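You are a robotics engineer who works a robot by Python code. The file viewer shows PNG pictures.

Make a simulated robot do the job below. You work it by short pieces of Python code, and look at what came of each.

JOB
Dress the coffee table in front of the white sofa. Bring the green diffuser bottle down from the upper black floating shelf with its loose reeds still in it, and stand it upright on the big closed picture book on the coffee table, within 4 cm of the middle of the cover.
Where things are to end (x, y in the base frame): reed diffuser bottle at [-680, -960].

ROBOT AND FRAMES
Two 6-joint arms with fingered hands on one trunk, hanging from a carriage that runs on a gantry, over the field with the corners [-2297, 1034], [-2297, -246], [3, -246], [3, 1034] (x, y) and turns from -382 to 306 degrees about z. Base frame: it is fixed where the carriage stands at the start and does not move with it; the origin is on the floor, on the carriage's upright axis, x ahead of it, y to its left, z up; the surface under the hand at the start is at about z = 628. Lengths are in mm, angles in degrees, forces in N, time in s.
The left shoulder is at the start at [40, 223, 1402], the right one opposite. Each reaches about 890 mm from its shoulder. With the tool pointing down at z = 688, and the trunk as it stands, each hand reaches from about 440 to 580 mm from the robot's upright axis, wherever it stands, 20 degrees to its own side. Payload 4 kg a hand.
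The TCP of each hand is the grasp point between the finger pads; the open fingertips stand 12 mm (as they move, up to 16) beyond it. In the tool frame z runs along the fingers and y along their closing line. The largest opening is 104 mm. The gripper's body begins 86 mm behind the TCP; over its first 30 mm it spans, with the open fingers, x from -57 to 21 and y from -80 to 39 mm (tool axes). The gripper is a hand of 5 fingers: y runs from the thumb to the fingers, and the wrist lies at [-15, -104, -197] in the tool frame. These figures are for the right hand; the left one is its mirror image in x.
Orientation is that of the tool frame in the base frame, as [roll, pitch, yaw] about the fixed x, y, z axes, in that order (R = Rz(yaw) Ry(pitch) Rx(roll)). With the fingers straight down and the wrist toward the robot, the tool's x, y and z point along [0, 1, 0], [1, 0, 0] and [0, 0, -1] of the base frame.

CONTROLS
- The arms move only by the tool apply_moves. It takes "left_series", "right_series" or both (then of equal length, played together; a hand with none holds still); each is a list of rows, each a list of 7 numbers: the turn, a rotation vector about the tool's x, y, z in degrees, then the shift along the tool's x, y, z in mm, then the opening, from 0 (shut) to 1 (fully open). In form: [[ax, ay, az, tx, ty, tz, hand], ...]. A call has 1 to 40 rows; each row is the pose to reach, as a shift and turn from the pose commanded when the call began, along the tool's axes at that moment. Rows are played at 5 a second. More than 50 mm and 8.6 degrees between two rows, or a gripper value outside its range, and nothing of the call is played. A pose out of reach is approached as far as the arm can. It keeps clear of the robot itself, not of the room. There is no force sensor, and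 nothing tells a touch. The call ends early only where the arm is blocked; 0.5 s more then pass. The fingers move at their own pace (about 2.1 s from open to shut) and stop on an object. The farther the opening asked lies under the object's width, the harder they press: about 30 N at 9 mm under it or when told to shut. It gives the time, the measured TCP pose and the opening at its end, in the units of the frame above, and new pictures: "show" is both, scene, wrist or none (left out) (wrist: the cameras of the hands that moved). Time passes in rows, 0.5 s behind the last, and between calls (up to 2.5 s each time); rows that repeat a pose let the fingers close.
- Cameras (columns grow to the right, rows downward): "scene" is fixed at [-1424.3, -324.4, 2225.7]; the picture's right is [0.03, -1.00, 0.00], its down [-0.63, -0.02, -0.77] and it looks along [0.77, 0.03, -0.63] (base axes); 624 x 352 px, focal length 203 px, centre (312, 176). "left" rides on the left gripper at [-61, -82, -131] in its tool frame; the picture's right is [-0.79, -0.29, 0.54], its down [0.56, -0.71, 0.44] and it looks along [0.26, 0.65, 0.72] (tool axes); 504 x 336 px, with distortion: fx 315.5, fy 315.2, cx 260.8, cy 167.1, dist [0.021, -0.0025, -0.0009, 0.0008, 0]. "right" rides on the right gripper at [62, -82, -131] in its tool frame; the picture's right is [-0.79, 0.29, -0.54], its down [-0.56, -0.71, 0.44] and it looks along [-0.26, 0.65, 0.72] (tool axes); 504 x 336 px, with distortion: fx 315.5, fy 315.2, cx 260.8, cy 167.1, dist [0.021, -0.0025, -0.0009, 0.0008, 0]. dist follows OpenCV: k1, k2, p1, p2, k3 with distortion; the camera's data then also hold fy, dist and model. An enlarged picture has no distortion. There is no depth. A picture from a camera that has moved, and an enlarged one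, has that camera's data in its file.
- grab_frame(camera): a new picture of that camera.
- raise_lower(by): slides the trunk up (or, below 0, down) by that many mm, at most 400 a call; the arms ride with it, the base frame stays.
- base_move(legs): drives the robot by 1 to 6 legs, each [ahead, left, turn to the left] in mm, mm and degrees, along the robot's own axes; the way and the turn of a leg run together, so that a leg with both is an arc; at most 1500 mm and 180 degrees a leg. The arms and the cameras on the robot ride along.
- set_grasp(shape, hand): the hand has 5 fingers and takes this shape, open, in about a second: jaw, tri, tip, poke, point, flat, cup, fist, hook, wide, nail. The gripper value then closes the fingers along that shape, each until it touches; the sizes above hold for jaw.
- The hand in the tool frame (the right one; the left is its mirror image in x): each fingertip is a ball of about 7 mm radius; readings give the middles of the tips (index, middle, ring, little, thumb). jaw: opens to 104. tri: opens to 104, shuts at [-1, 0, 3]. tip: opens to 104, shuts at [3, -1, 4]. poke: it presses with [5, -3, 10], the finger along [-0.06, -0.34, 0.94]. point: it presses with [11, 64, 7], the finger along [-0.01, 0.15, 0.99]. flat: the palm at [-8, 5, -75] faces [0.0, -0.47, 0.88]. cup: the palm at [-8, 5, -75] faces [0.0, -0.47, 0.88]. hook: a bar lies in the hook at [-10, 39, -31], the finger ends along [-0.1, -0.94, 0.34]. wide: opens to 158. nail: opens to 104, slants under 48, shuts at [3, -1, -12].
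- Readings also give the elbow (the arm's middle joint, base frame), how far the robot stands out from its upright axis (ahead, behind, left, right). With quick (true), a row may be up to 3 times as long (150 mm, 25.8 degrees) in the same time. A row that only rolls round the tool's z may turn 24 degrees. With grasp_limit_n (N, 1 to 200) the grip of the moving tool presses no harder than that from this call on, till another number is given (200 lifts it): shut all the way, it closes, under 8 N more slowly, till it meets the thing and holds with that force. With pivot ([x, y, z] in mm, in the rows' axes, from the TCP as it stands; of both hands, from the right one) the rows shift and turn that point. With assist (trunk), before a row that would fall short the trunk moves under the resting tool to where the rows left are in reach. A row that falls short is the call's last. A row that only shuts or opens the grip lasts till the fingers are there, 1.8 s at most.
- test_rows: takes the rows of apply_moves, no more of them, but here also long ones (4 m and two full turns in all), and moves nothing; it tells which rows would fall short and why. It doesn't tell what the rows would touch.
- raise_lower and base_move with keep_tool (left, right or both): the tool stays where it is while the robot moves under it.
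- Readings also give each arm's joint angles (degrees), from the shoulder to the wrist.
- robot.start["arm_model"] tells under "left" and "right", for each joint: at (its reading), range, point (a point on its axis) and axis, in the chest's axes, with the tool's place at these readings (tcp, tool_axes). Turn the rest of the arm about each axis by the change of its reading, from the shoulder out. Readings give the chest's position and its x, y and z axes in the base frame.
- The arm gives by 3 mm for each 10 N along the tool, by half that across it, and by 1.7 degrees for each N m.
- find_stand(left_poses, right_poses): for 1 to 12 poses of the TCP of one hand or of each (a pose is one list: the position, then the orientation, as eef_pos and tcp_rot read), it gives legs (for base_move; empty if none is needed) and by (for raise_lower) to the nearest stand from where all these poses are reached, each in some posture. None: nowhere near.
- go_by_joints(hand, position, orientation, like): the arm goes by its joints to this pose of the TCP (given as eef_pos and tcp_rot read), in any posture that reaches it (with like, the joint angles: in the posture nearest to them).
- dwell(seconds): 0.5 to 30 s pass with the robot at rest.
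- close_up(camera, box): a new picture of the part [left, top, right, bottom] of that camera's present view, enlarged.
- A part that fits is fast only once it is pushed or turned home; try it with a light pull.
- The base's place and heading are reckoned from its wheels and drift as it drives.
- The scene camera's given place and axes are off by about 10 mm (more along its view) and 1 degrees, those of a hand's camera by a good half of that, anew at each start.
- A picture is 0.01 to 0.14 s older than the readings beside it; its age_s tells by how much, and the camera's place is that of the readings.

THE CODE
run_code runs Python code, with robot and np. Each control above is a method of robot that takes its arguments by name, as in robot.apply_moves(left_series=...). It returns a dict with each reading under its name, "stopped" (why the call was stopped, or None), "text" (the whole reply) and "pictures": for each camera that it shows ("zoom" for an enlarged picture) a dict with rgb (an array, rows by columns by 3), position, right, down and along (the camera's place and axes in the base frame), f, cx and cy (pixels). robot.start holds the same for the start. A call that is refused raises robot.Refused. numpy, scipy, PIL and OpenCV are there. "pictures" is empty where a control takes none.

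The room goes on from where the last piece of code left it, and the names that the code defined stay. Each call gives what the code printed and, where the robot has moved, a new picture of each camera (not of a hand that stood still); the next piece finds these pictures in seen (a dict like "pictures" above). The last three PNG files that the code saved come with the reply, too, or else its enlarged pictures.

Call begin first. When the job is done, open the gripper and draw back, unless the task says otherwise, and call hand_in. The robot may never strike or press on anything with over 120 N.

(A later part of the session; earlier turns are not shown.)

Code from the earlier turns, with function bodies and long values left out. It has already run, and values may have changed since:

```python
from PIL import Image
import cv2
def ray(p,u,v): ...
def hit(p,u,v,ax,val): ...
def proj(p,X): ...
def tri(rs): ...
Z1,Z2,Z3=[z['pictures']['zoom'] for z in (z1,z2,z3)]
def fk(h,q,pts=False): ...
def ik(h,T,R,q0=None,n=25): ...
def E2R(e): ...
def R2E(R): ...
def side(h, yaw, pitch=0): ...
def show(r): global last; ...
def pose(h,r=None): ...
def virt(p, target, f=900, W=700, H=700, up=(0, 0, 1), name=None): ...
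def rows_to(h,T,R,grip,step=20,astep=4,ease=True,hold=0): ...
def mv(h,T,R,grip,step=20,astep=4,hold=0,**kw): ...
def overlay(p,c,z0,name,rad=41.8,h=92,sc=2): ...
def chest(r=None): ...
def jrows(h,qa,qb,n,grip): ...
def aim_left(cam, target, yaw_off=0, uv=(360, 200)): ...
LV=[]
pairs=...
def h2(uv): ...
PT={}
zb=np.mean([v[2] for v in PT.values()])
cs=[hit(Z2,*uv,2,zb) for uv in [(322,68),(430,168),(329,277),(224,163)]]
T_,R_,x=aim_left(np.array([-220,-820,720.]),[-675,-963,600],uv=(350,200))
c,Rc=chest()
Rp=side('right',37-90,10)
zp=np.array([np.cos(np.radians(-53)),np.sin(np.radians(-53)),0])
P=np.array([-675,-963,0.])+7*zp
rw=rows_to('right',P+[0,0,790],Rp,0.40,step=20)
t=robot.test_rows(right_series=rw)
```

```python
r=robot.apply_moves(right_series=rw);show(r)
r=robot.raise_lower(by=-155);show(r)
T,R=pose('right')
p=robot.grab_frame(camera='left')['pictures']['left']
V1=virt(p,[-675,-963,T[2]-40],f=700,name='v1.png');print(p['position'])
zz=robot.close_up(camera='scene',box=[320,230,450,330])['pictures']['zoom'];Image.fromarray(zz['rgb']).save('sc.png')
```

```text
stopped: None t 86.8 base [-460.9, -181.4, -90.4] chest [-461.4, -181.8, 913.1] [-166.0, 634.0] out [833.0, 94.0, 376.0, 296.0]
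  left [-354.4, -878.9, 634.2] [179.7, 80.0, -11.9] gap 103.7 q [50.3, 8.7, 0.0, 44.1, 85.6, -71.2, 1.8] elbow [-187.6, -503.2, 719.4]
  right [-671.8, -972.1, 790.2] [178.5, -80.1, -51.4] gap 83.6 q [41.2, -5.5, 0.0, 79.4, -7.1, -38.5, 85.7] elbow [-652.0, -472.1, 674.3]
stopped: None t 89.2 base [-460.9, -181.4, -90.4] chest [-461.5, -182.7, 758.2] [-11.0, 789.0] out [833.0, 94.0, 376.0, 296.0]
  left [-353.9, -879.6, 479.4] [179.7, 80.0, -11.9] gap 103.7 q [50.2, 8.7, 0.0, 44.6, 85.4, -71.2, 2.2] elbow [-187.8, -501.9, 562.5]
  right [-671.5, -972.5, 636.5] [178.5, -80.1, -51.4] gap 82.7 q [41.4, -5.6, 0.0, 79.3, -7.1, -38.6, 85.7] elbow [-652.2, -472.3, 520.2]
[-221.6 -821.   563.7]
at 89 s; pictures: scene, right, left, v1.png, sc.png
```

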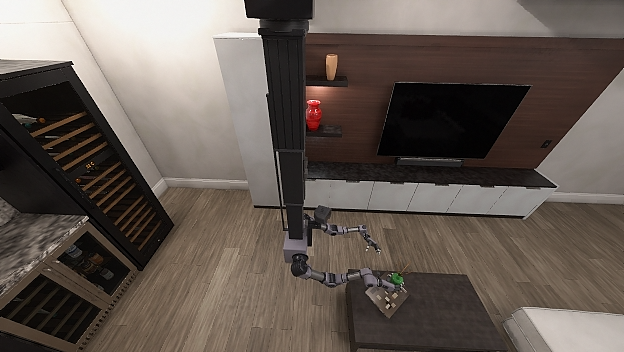

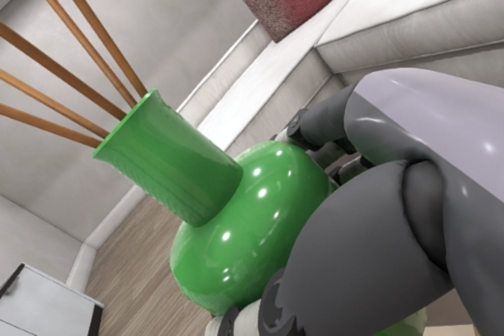

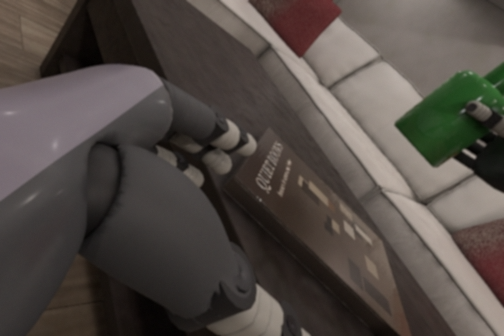

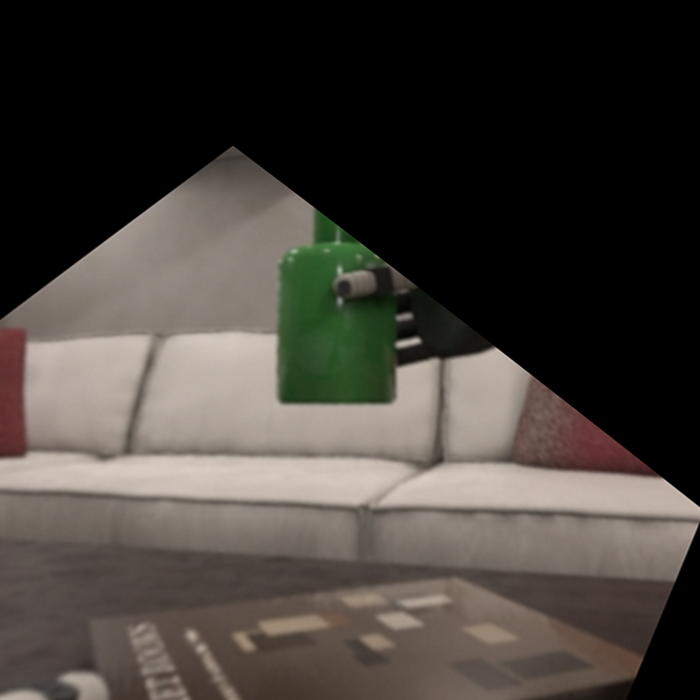

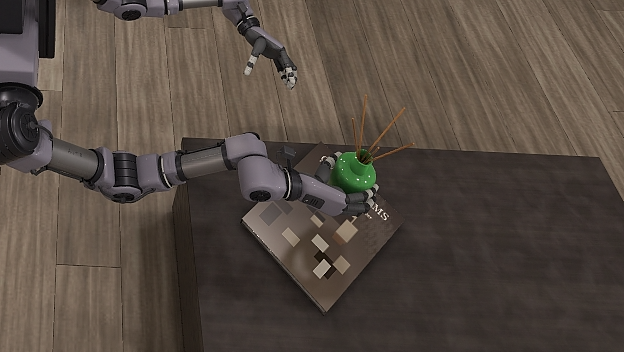

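```python
print('base',hit(V1,337.5,404,0,-675),'edges',hit(V1,278,350,0,-675),hit(V1,397,350,0,-675),'TCP',T)
print('white patch',hit(V1,400,621,2,407),PT['white'], tri([ray(V1,400,621),ray(LV[0],*h2((538,330))),ray(LV[1],*h2((555,375.5)))]))
r=mv('right',[P[0],P[1]+4,503],Rp,0.40,step=15,hold=1)
T,R=pose('right')
pz=robot.close_up(camera='left',box=[290,120,490,270])['pictures']['zoom']
V2=virt(pz,[-675,-963,450],f=1500,name='v2.png')
zz=robot.close_up(camera='scene',box=[320,230,450,330])['pictures']['zoom'];Image.fromarray(zz['rgb']).save('sc.png')
```

```text
base [-675.  -971.9  559.8] edges [ -675.  -1016.    597.6] [-675.  -930.2  595.8] TCP [-671.5 -972.5  636.5]
white patch [-714.8 -938.5  407. ] [-724.5 -943.6  407.5] (array([-727.4, -943.8,  404.1]), [2.5, 1.5, 1.7])
stopped: None t 92.7 base [-460.9, -181.4, -90.4] chest [-461.5, -182.3, 758.2] [-11.0, 789.0] out [824.0, 94.0, 376.0, 294.0]
  left [-354.0, -879.2, 478.9] [179.7, 80.0, -11.9] gap 103.7 q [50.3, 8.7, 0.0, 44.4, 85.5, -71.2, 2.1] elbow [-187.8, -501.9, 562.5]
  right [-669.4, -962.6, 502.0] [-177.9, -79.9, -55.1] gap 82.7 q [32.9, -5.1, 0.0, 68.2, -10.5, -19.5, 90.3] elbow [-655.8, -432.3, 486.3]
at 93 s; pictures: scene, right, v2.png, sc.png
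```

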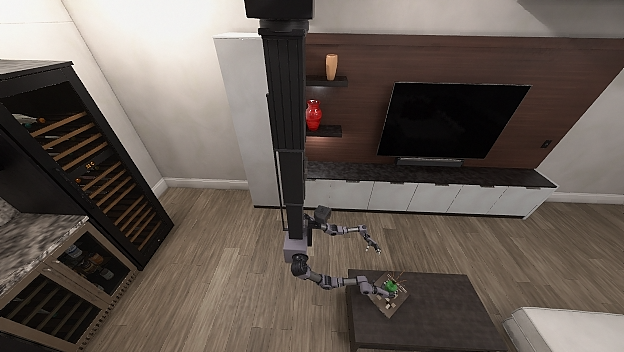

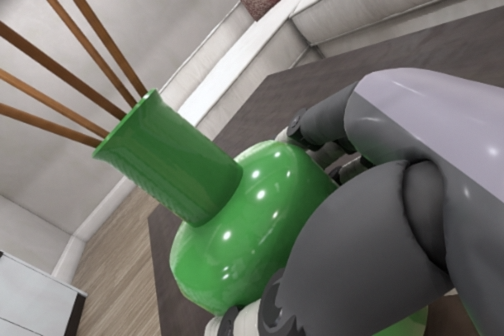

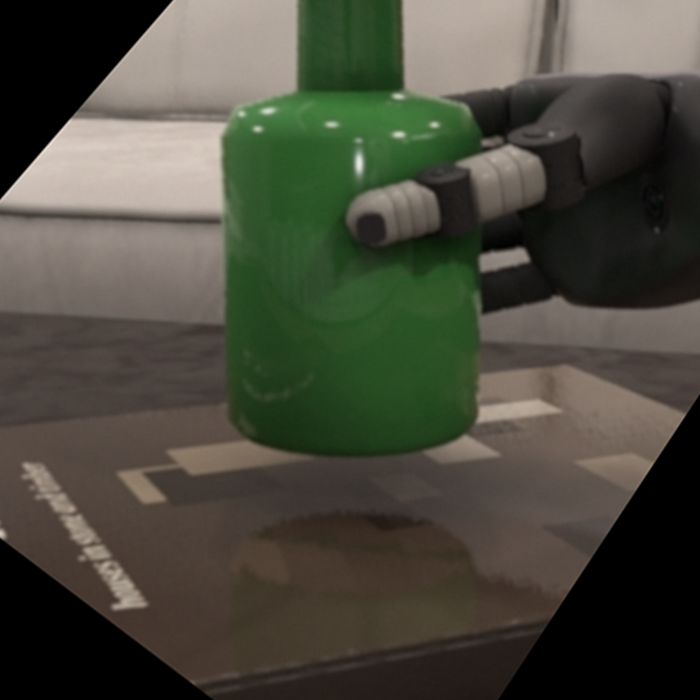

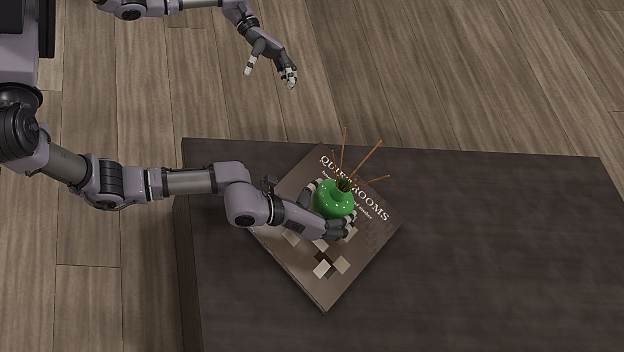

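```python
def look(name):
    pz=robot.close_up(camera='left',box=[300,130,450,260])['pictures']['zoom']
    return virt(pz,[-675,-963,425],f=2200,W=700,H=500,name=name)
r=robot.apply_moves(right_series=rows_to('right',pose('right')[0]+[0,0,-15],None,0.40,step=4,hold=1));show(r)
V3=look('v3.png')
```

```text
stopped: None t 94.6 base [-460.9, -181.4, -90.4] chest [-461.5, -182.3, 758.2] [-11.0, 789.0] out [825.0, 94.0, 376.0, 295.0]
  left [-354.0, -879.1, 478.9] [179.7, 80.0, -11.9] gap 103.7 q [50.3, 8.7, 0.0, 44.4, 85.5, -71.2, 2.0] elbow [-187.8, -501.9, 562.5]
  right [-670.6, -962.4, 487.4] [-177.9, -79.9, -55.1] gap 82.7 q [32.8, -4.8, 0.0, 65.3, -11.7, -16.6, 91.8] elbow [-655.3, -433.6, 485.7]
at 95 s; pictures: scene, right, v3.png
```

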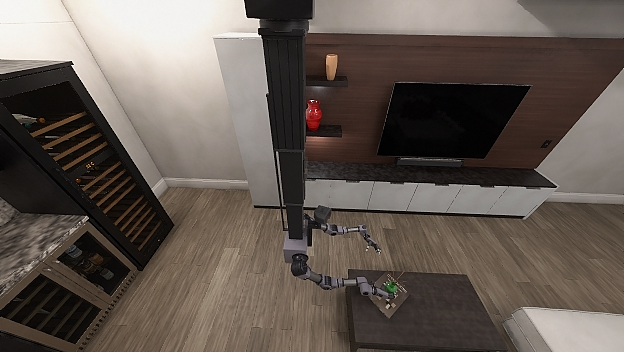

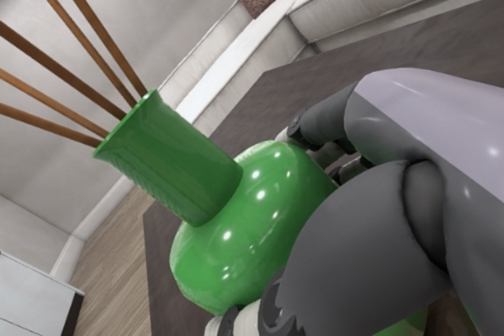

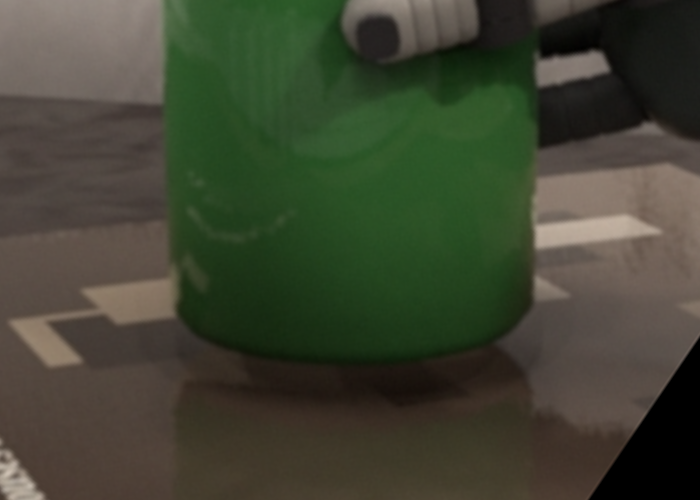

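```python
r=robot.apply_moves(right_series=rows_to('right',pose('right')[0]+[0,0,-8],None,0.40,step=2,hold=1));show(r)
V4=look('v4.png')
```

```text
stopped: None t 96.7 base [-460.9, -181.3, -90.4] chest [-461.4, -182.6, 758.2] [-11.0, 789.0] out [825.0, 94.0, 376.0, 295.0]
  left [-353.8, -879.5, 478.9] [179.7, 80.0, -11.9] gap 103.7 q [50.3, 8.7, 0.0, 44.4, 85.5, -71.2, 2.0] elbow [-187.8, -501.9, 562.5]
  right [-670.2, -961.8, 481.0] [-178.4, -79.9, -54.6] gap 82.6 q [32.6, -4.7, 0.0, 64.0, -12.7, -15.0, 92.8] elbow [-655.2, -430.6, 485.4]
at 97 s; pictures: scene, right, v4.png
```

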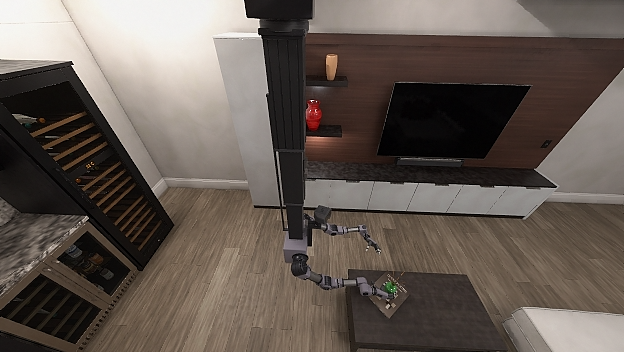

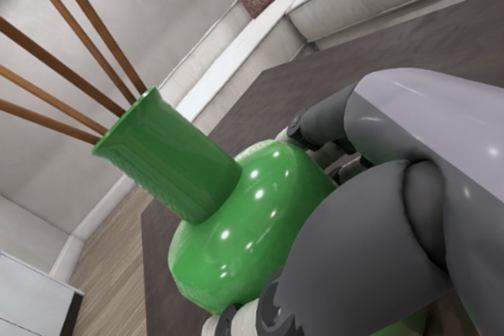

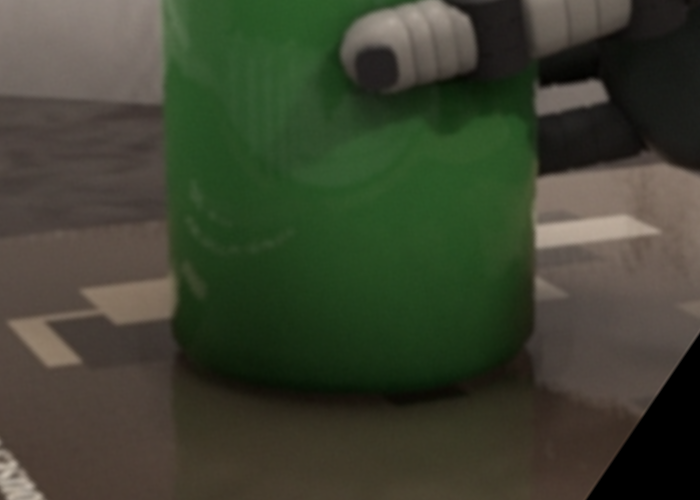

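```python
r=robot.apply_moves(right_series=[[0,0,0,0,0,0,float(g)] for g in (0.44,0.47,0.49,0.51,0.53,0.55,0.57,0.60,0.64,0.70,0.78,0.86,0.86)]);show(r);print(r['right_fingertips'])
pz=robot.close_up(camera='left',box=[290,60,504,270])['pictures']['zoom']
V5=virt(pz,[-675,-963,480],f=1300,name='v5.png')
zz=robot.close_up(camera='scene',box=[355,260,425,320])['pictures']['zoom'];Image.fromarray(zz['rgb']).save('sc.png')
```

```text
stopped: None t 101.3 base [-460.9, -181.3, -90.4] chest [-461.6, -182.6, 758.2] [-11.0, 789.0] out [832.0, 94.0, 376.0, 308.0]
  left [-354.1, -879.3, 478.9] [179.7, 80.0, -11.9] gap 103.7 q [50.2, 8.7, 0.0, 44.6, 85.5, -71.2, 2.1] elbow [-187.1, -503.0, 564.1]
  right [-670.3, -962.7, 478.5] [-177.8, -79.9, -55.1] gap 135.8 q [32.5, -4.7, 0.0, 63.9, -12.7, -15.0, 92.9] elbow [-656.6, -430.4, 484.8]
[[13.1, 73.7, -6.9], [-10.3, 75.4, -5.6], [-33.3, 75.5, -9.1], [-58.1, 69.2, -28.9], [-0.3, -76.6, -7.3]]
at 101 s; pictures: scene, right, v5.png, sc.png
```

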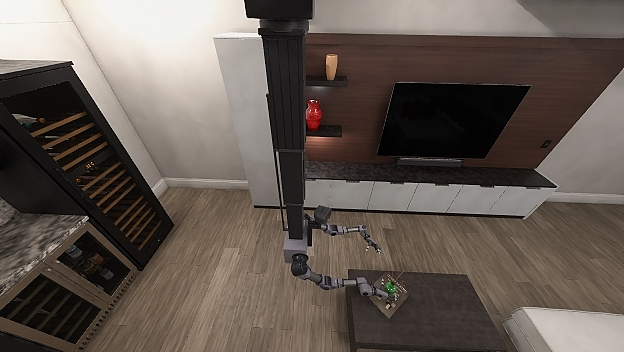

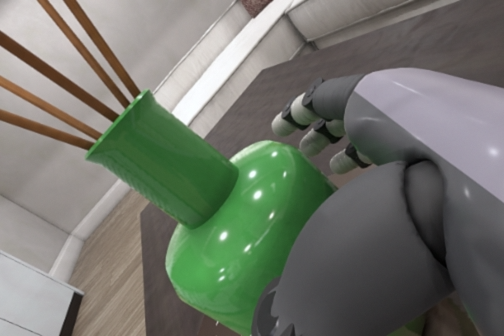

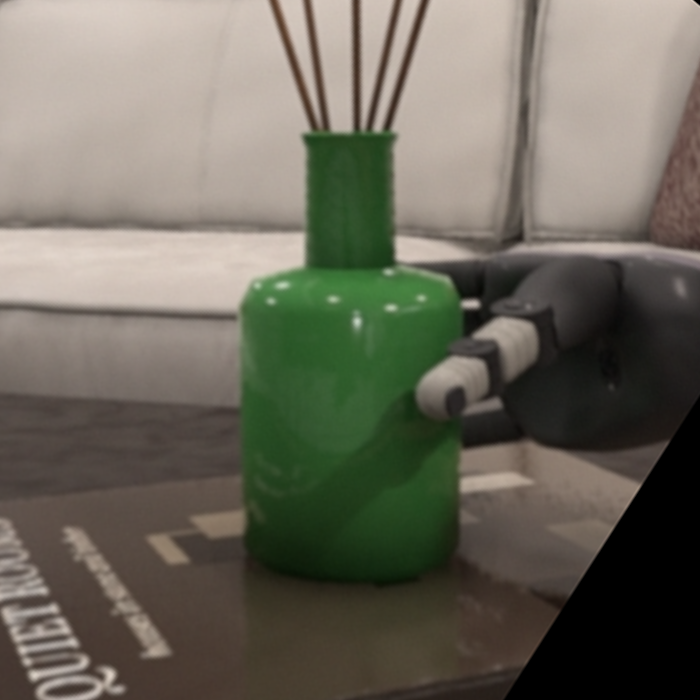

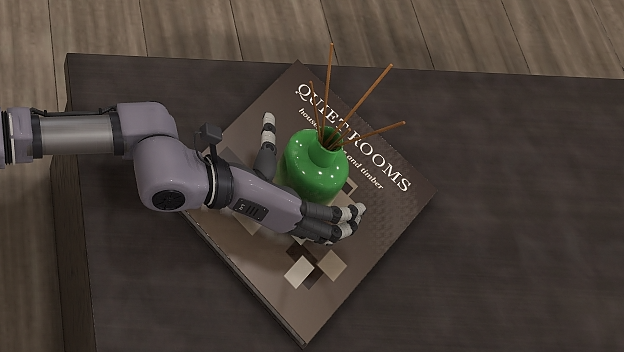

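```python
T,R=pose('right')
r=mv('right',T-140*zp+[0,0,25],None,0.86,step=12)
T,R=pose('right')
r=mv('right',T+[-20,90,70],None,0.86,step=15)
r=robot.raise_lower(by=200);show(r)
zz=robot.close_up(camera='scene',box=[335,255,435,335])['pictures']['zoom'];ZF=zz
Image.fromarray(cv2.resize(zz['rgb'],None,fx=2,fy=2,interpolation=cv2.INTER_CUBIC)).save('sc.png')
print('book change in scene px',np.abs(ZF['rgb'].astype(int)-Z2['rgb']).mean())
Image.fromarray(((ZF['rgb'].astype(int)+Z2['rgb'])//2).astype('u1')).save('blend.png')
```

```text
stopped: None t 105.4 base [-460.9, -181.3, -90.4] chest [-461.6, -182.5, 758.2] [-11.0, 789.0] out [779.0, 94.0, 376.0, 393.0]
  left [-354.1, -879.2, 478.9] [179.7, 80.0, -11.9] gap 103.7 q [50.2, 8.7, 0.0, 44.6, 85.5, -71.2, 2.1] elbow [-187.1, -503.0, 564.1]
  right [-754.1, -850.6, 502.4] [-177.8, -79.9, -55.1] gap 135.8 q [13.9, 7.3, 0.0, 98.2, 5.1, -30.4, 86.5] elbow [-728.0, -336.1, 431.7]
stopped: None t 108.5 base [-460.9, -181.3, -90.4] chest [-461.8, -182.6, 758.2] [-11.0, 789.0] out [779.0, 94.0, 376.0, 412.0]
  left [-354.4, -879.3, 478.9] [179.7, 80.0, -11.9] gap 103.7 q [50.2, 8.7, 0.0, 44.6, 85.5, -71.2, 2.1] elbow [-187.1, -503.0, 564.1]
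  right [-774.1, -758.9, 574.5] [-177.8, -79.7, -55.2] gap 135.8 q [3.0, 17.8, 0.0, 122.3, 4.8, -43.3, 98.2] elbow [-788.1, -268.2, 433.3]
stopped: None t 111.5 base [-460.9, -181.3, -90.4] chest [-460.5, -182.2, 956.6] [-211.0, 589.0] out [779.0, 94.0, 375.0, 411.0]
  left [-355.3, -878.2, 679.3] [179.7, 80.0, -11.9] gap 103.7 q [50.3, 8.6, 0.0, 44.3, 85.5, -71.2, 2.0] elbow [-190.3, -502.3, 762.9]
  right [-772.2, -760.7, 772.2] [-177.8, -79.7, -55.2] gap 135.8 q [3.0, 17.7, 0.0, 122.3, 4.8, -43.3, 98.1] elbow [-788.5, -268.5, 631.3]
book change in scene px 10.372650786713287
at 111 s; pictures: scene, right, left, sc.png, blend.png
```

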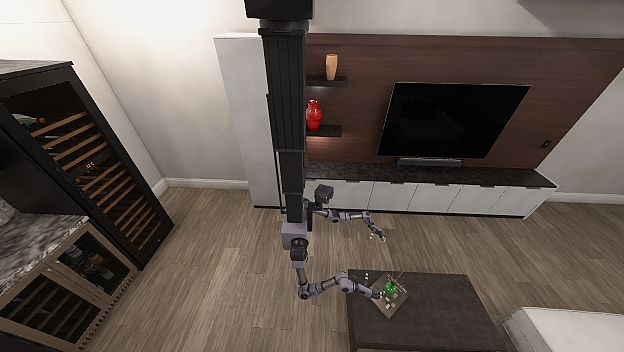

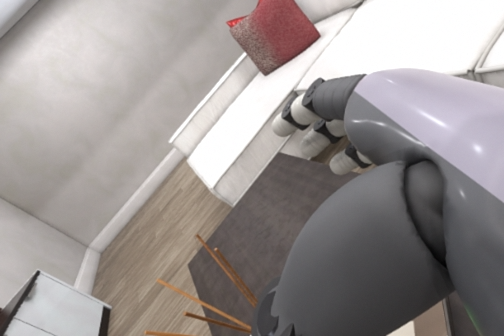

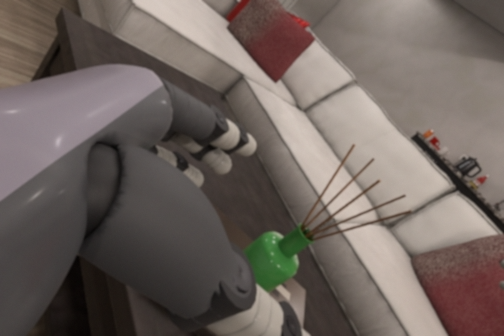

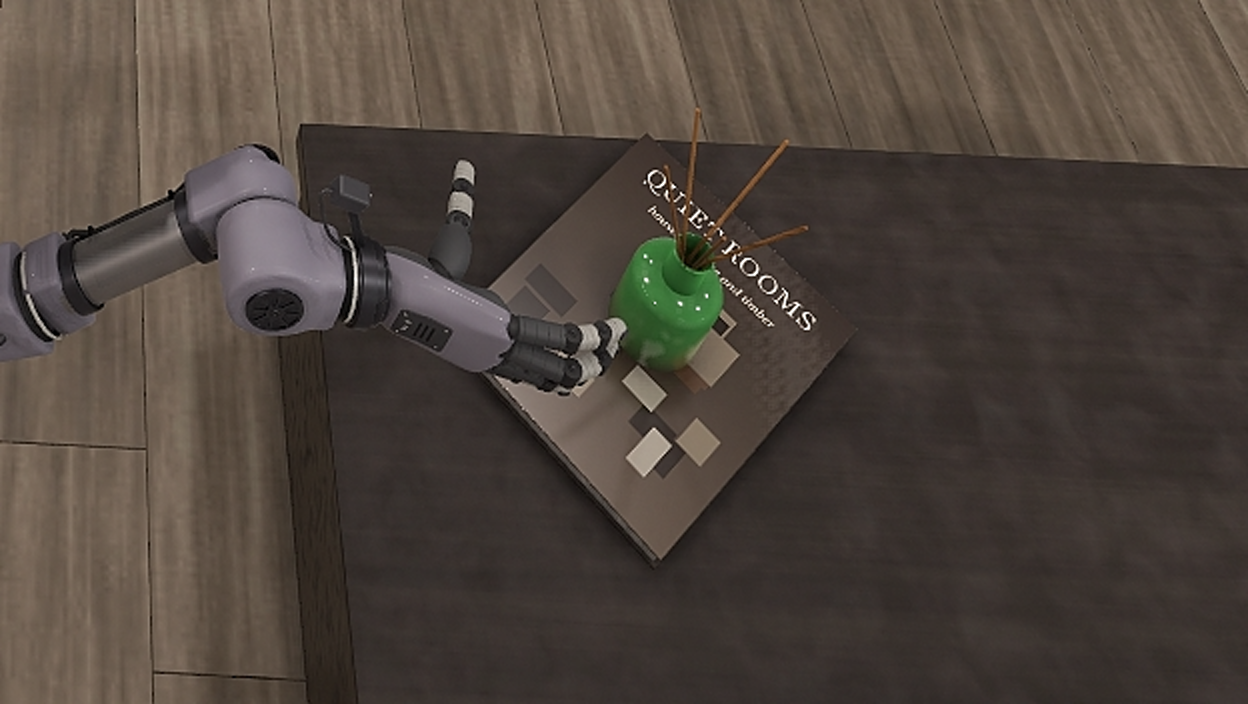

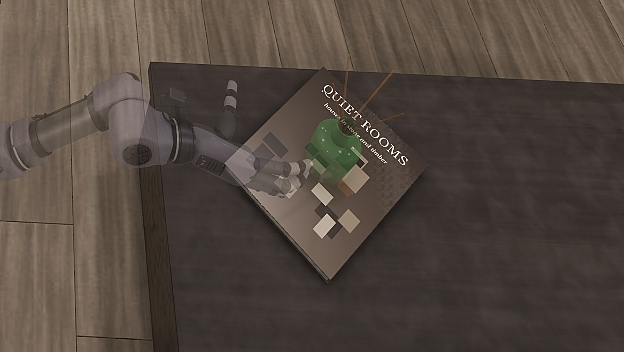

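```python
r=robot.base_move(legs=[[-250,0,0]]);show(r)
r=robot.dwell(seconds=2)
mid=np.mean([hit(Z2,*uv,2,407) for uv in [(322,68),(430,168),(329,277),(224,163)]],0)
nk=hit(ZF,*h2((695,251)),2,563.5);print('scene: cover middle',mid,'neck',nk,'offset',(nk-mid)[:2],np.linalg.norm((nk-mid)[:2]))
zz=robot.close_up(camera='scene',box=[355,260,425,325])['pictures']['zoom']
im=zz['rgb'].copy()
for a in np.linspace(0,2*np.pi,40):
    uv=proj(zz,mid+[42*np.cos(a),42*np.sin(a),0]);cv2.circle(im,tuple(int(round(x)) for x in uv),1,(255,0,255),-1)
Image.fromarray(cv2.resize(im,None,fx=2,fy=2,interpolation=cv2.INTER_CUBIC)).save('sc.png')
z4=robot.close_up(camera='scene',box=[265,25,365,145])['pictures']['zoom'];Image.fromarray(z4['rgb']).save('shelf.png')
```

```text
stopped: None t 113.7 base [-463.6, 68.2, -90.2] chest [-459.9, 70.3, 957.4] [-210.0, 590.0] out [779.0, 94.0, 376.0, 411.0]
  left [-353.4, -626.3, 678.8] [179.7, 80.0, -11.9] gap 103.7 q [50.2, 8.7, 0.0, 44.6, 85.4, -71.2, 2.2] elbow [-185.4, -251.8, 763.0]
  right [-772.1, -508.5, 772.6] [-177.8, -79.7, -55.2] gap 135.8 q [3.1, 17.7, 0.0, 122.3, 4.8, -43.3, 98.1] elbow [-786.6, -12.8, 633.1]
scene: cover middle [-708.  -933.2  407. ] neck [-702.5 -935.3  563.5] offset [ 5.5 -2.1] 5.932209747667429
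at 116 s; pictures: scene, right, left, sc.png, shelf.png
```

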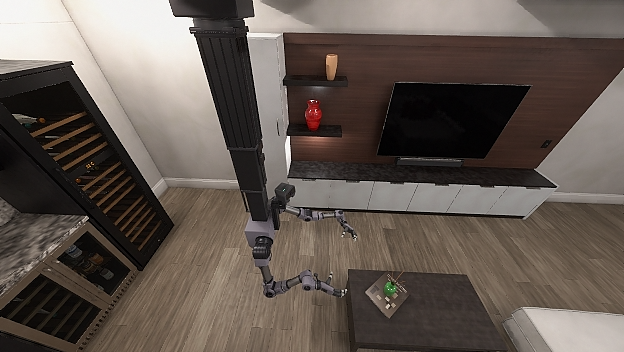

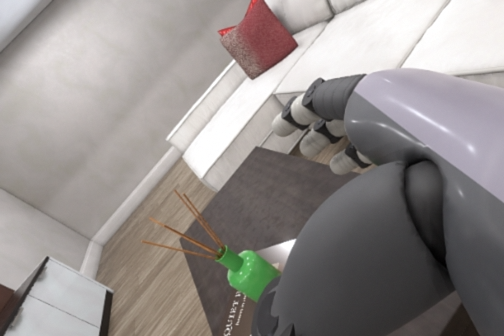

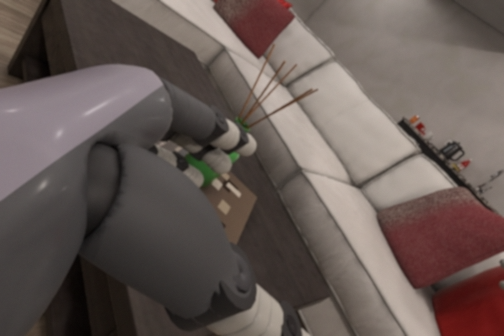

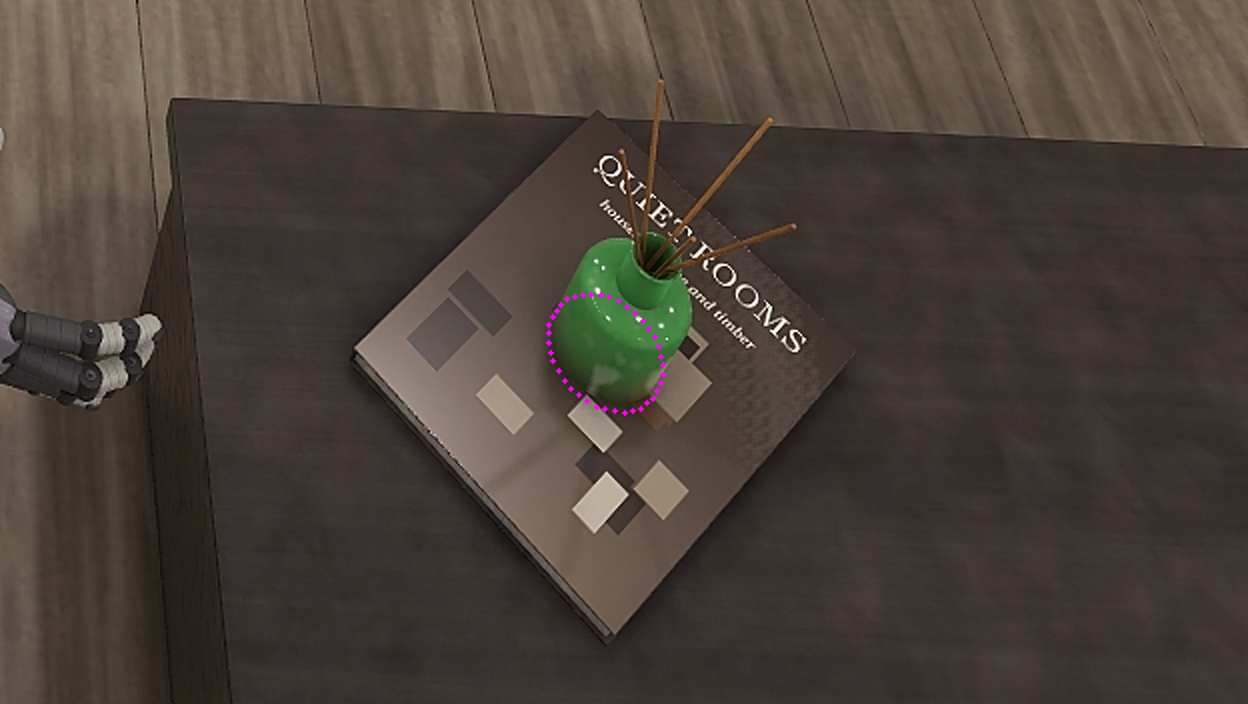

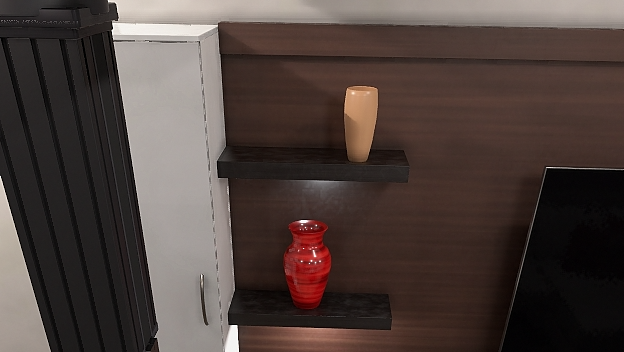

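Request:
hand_in()

```text
Handed in.
```

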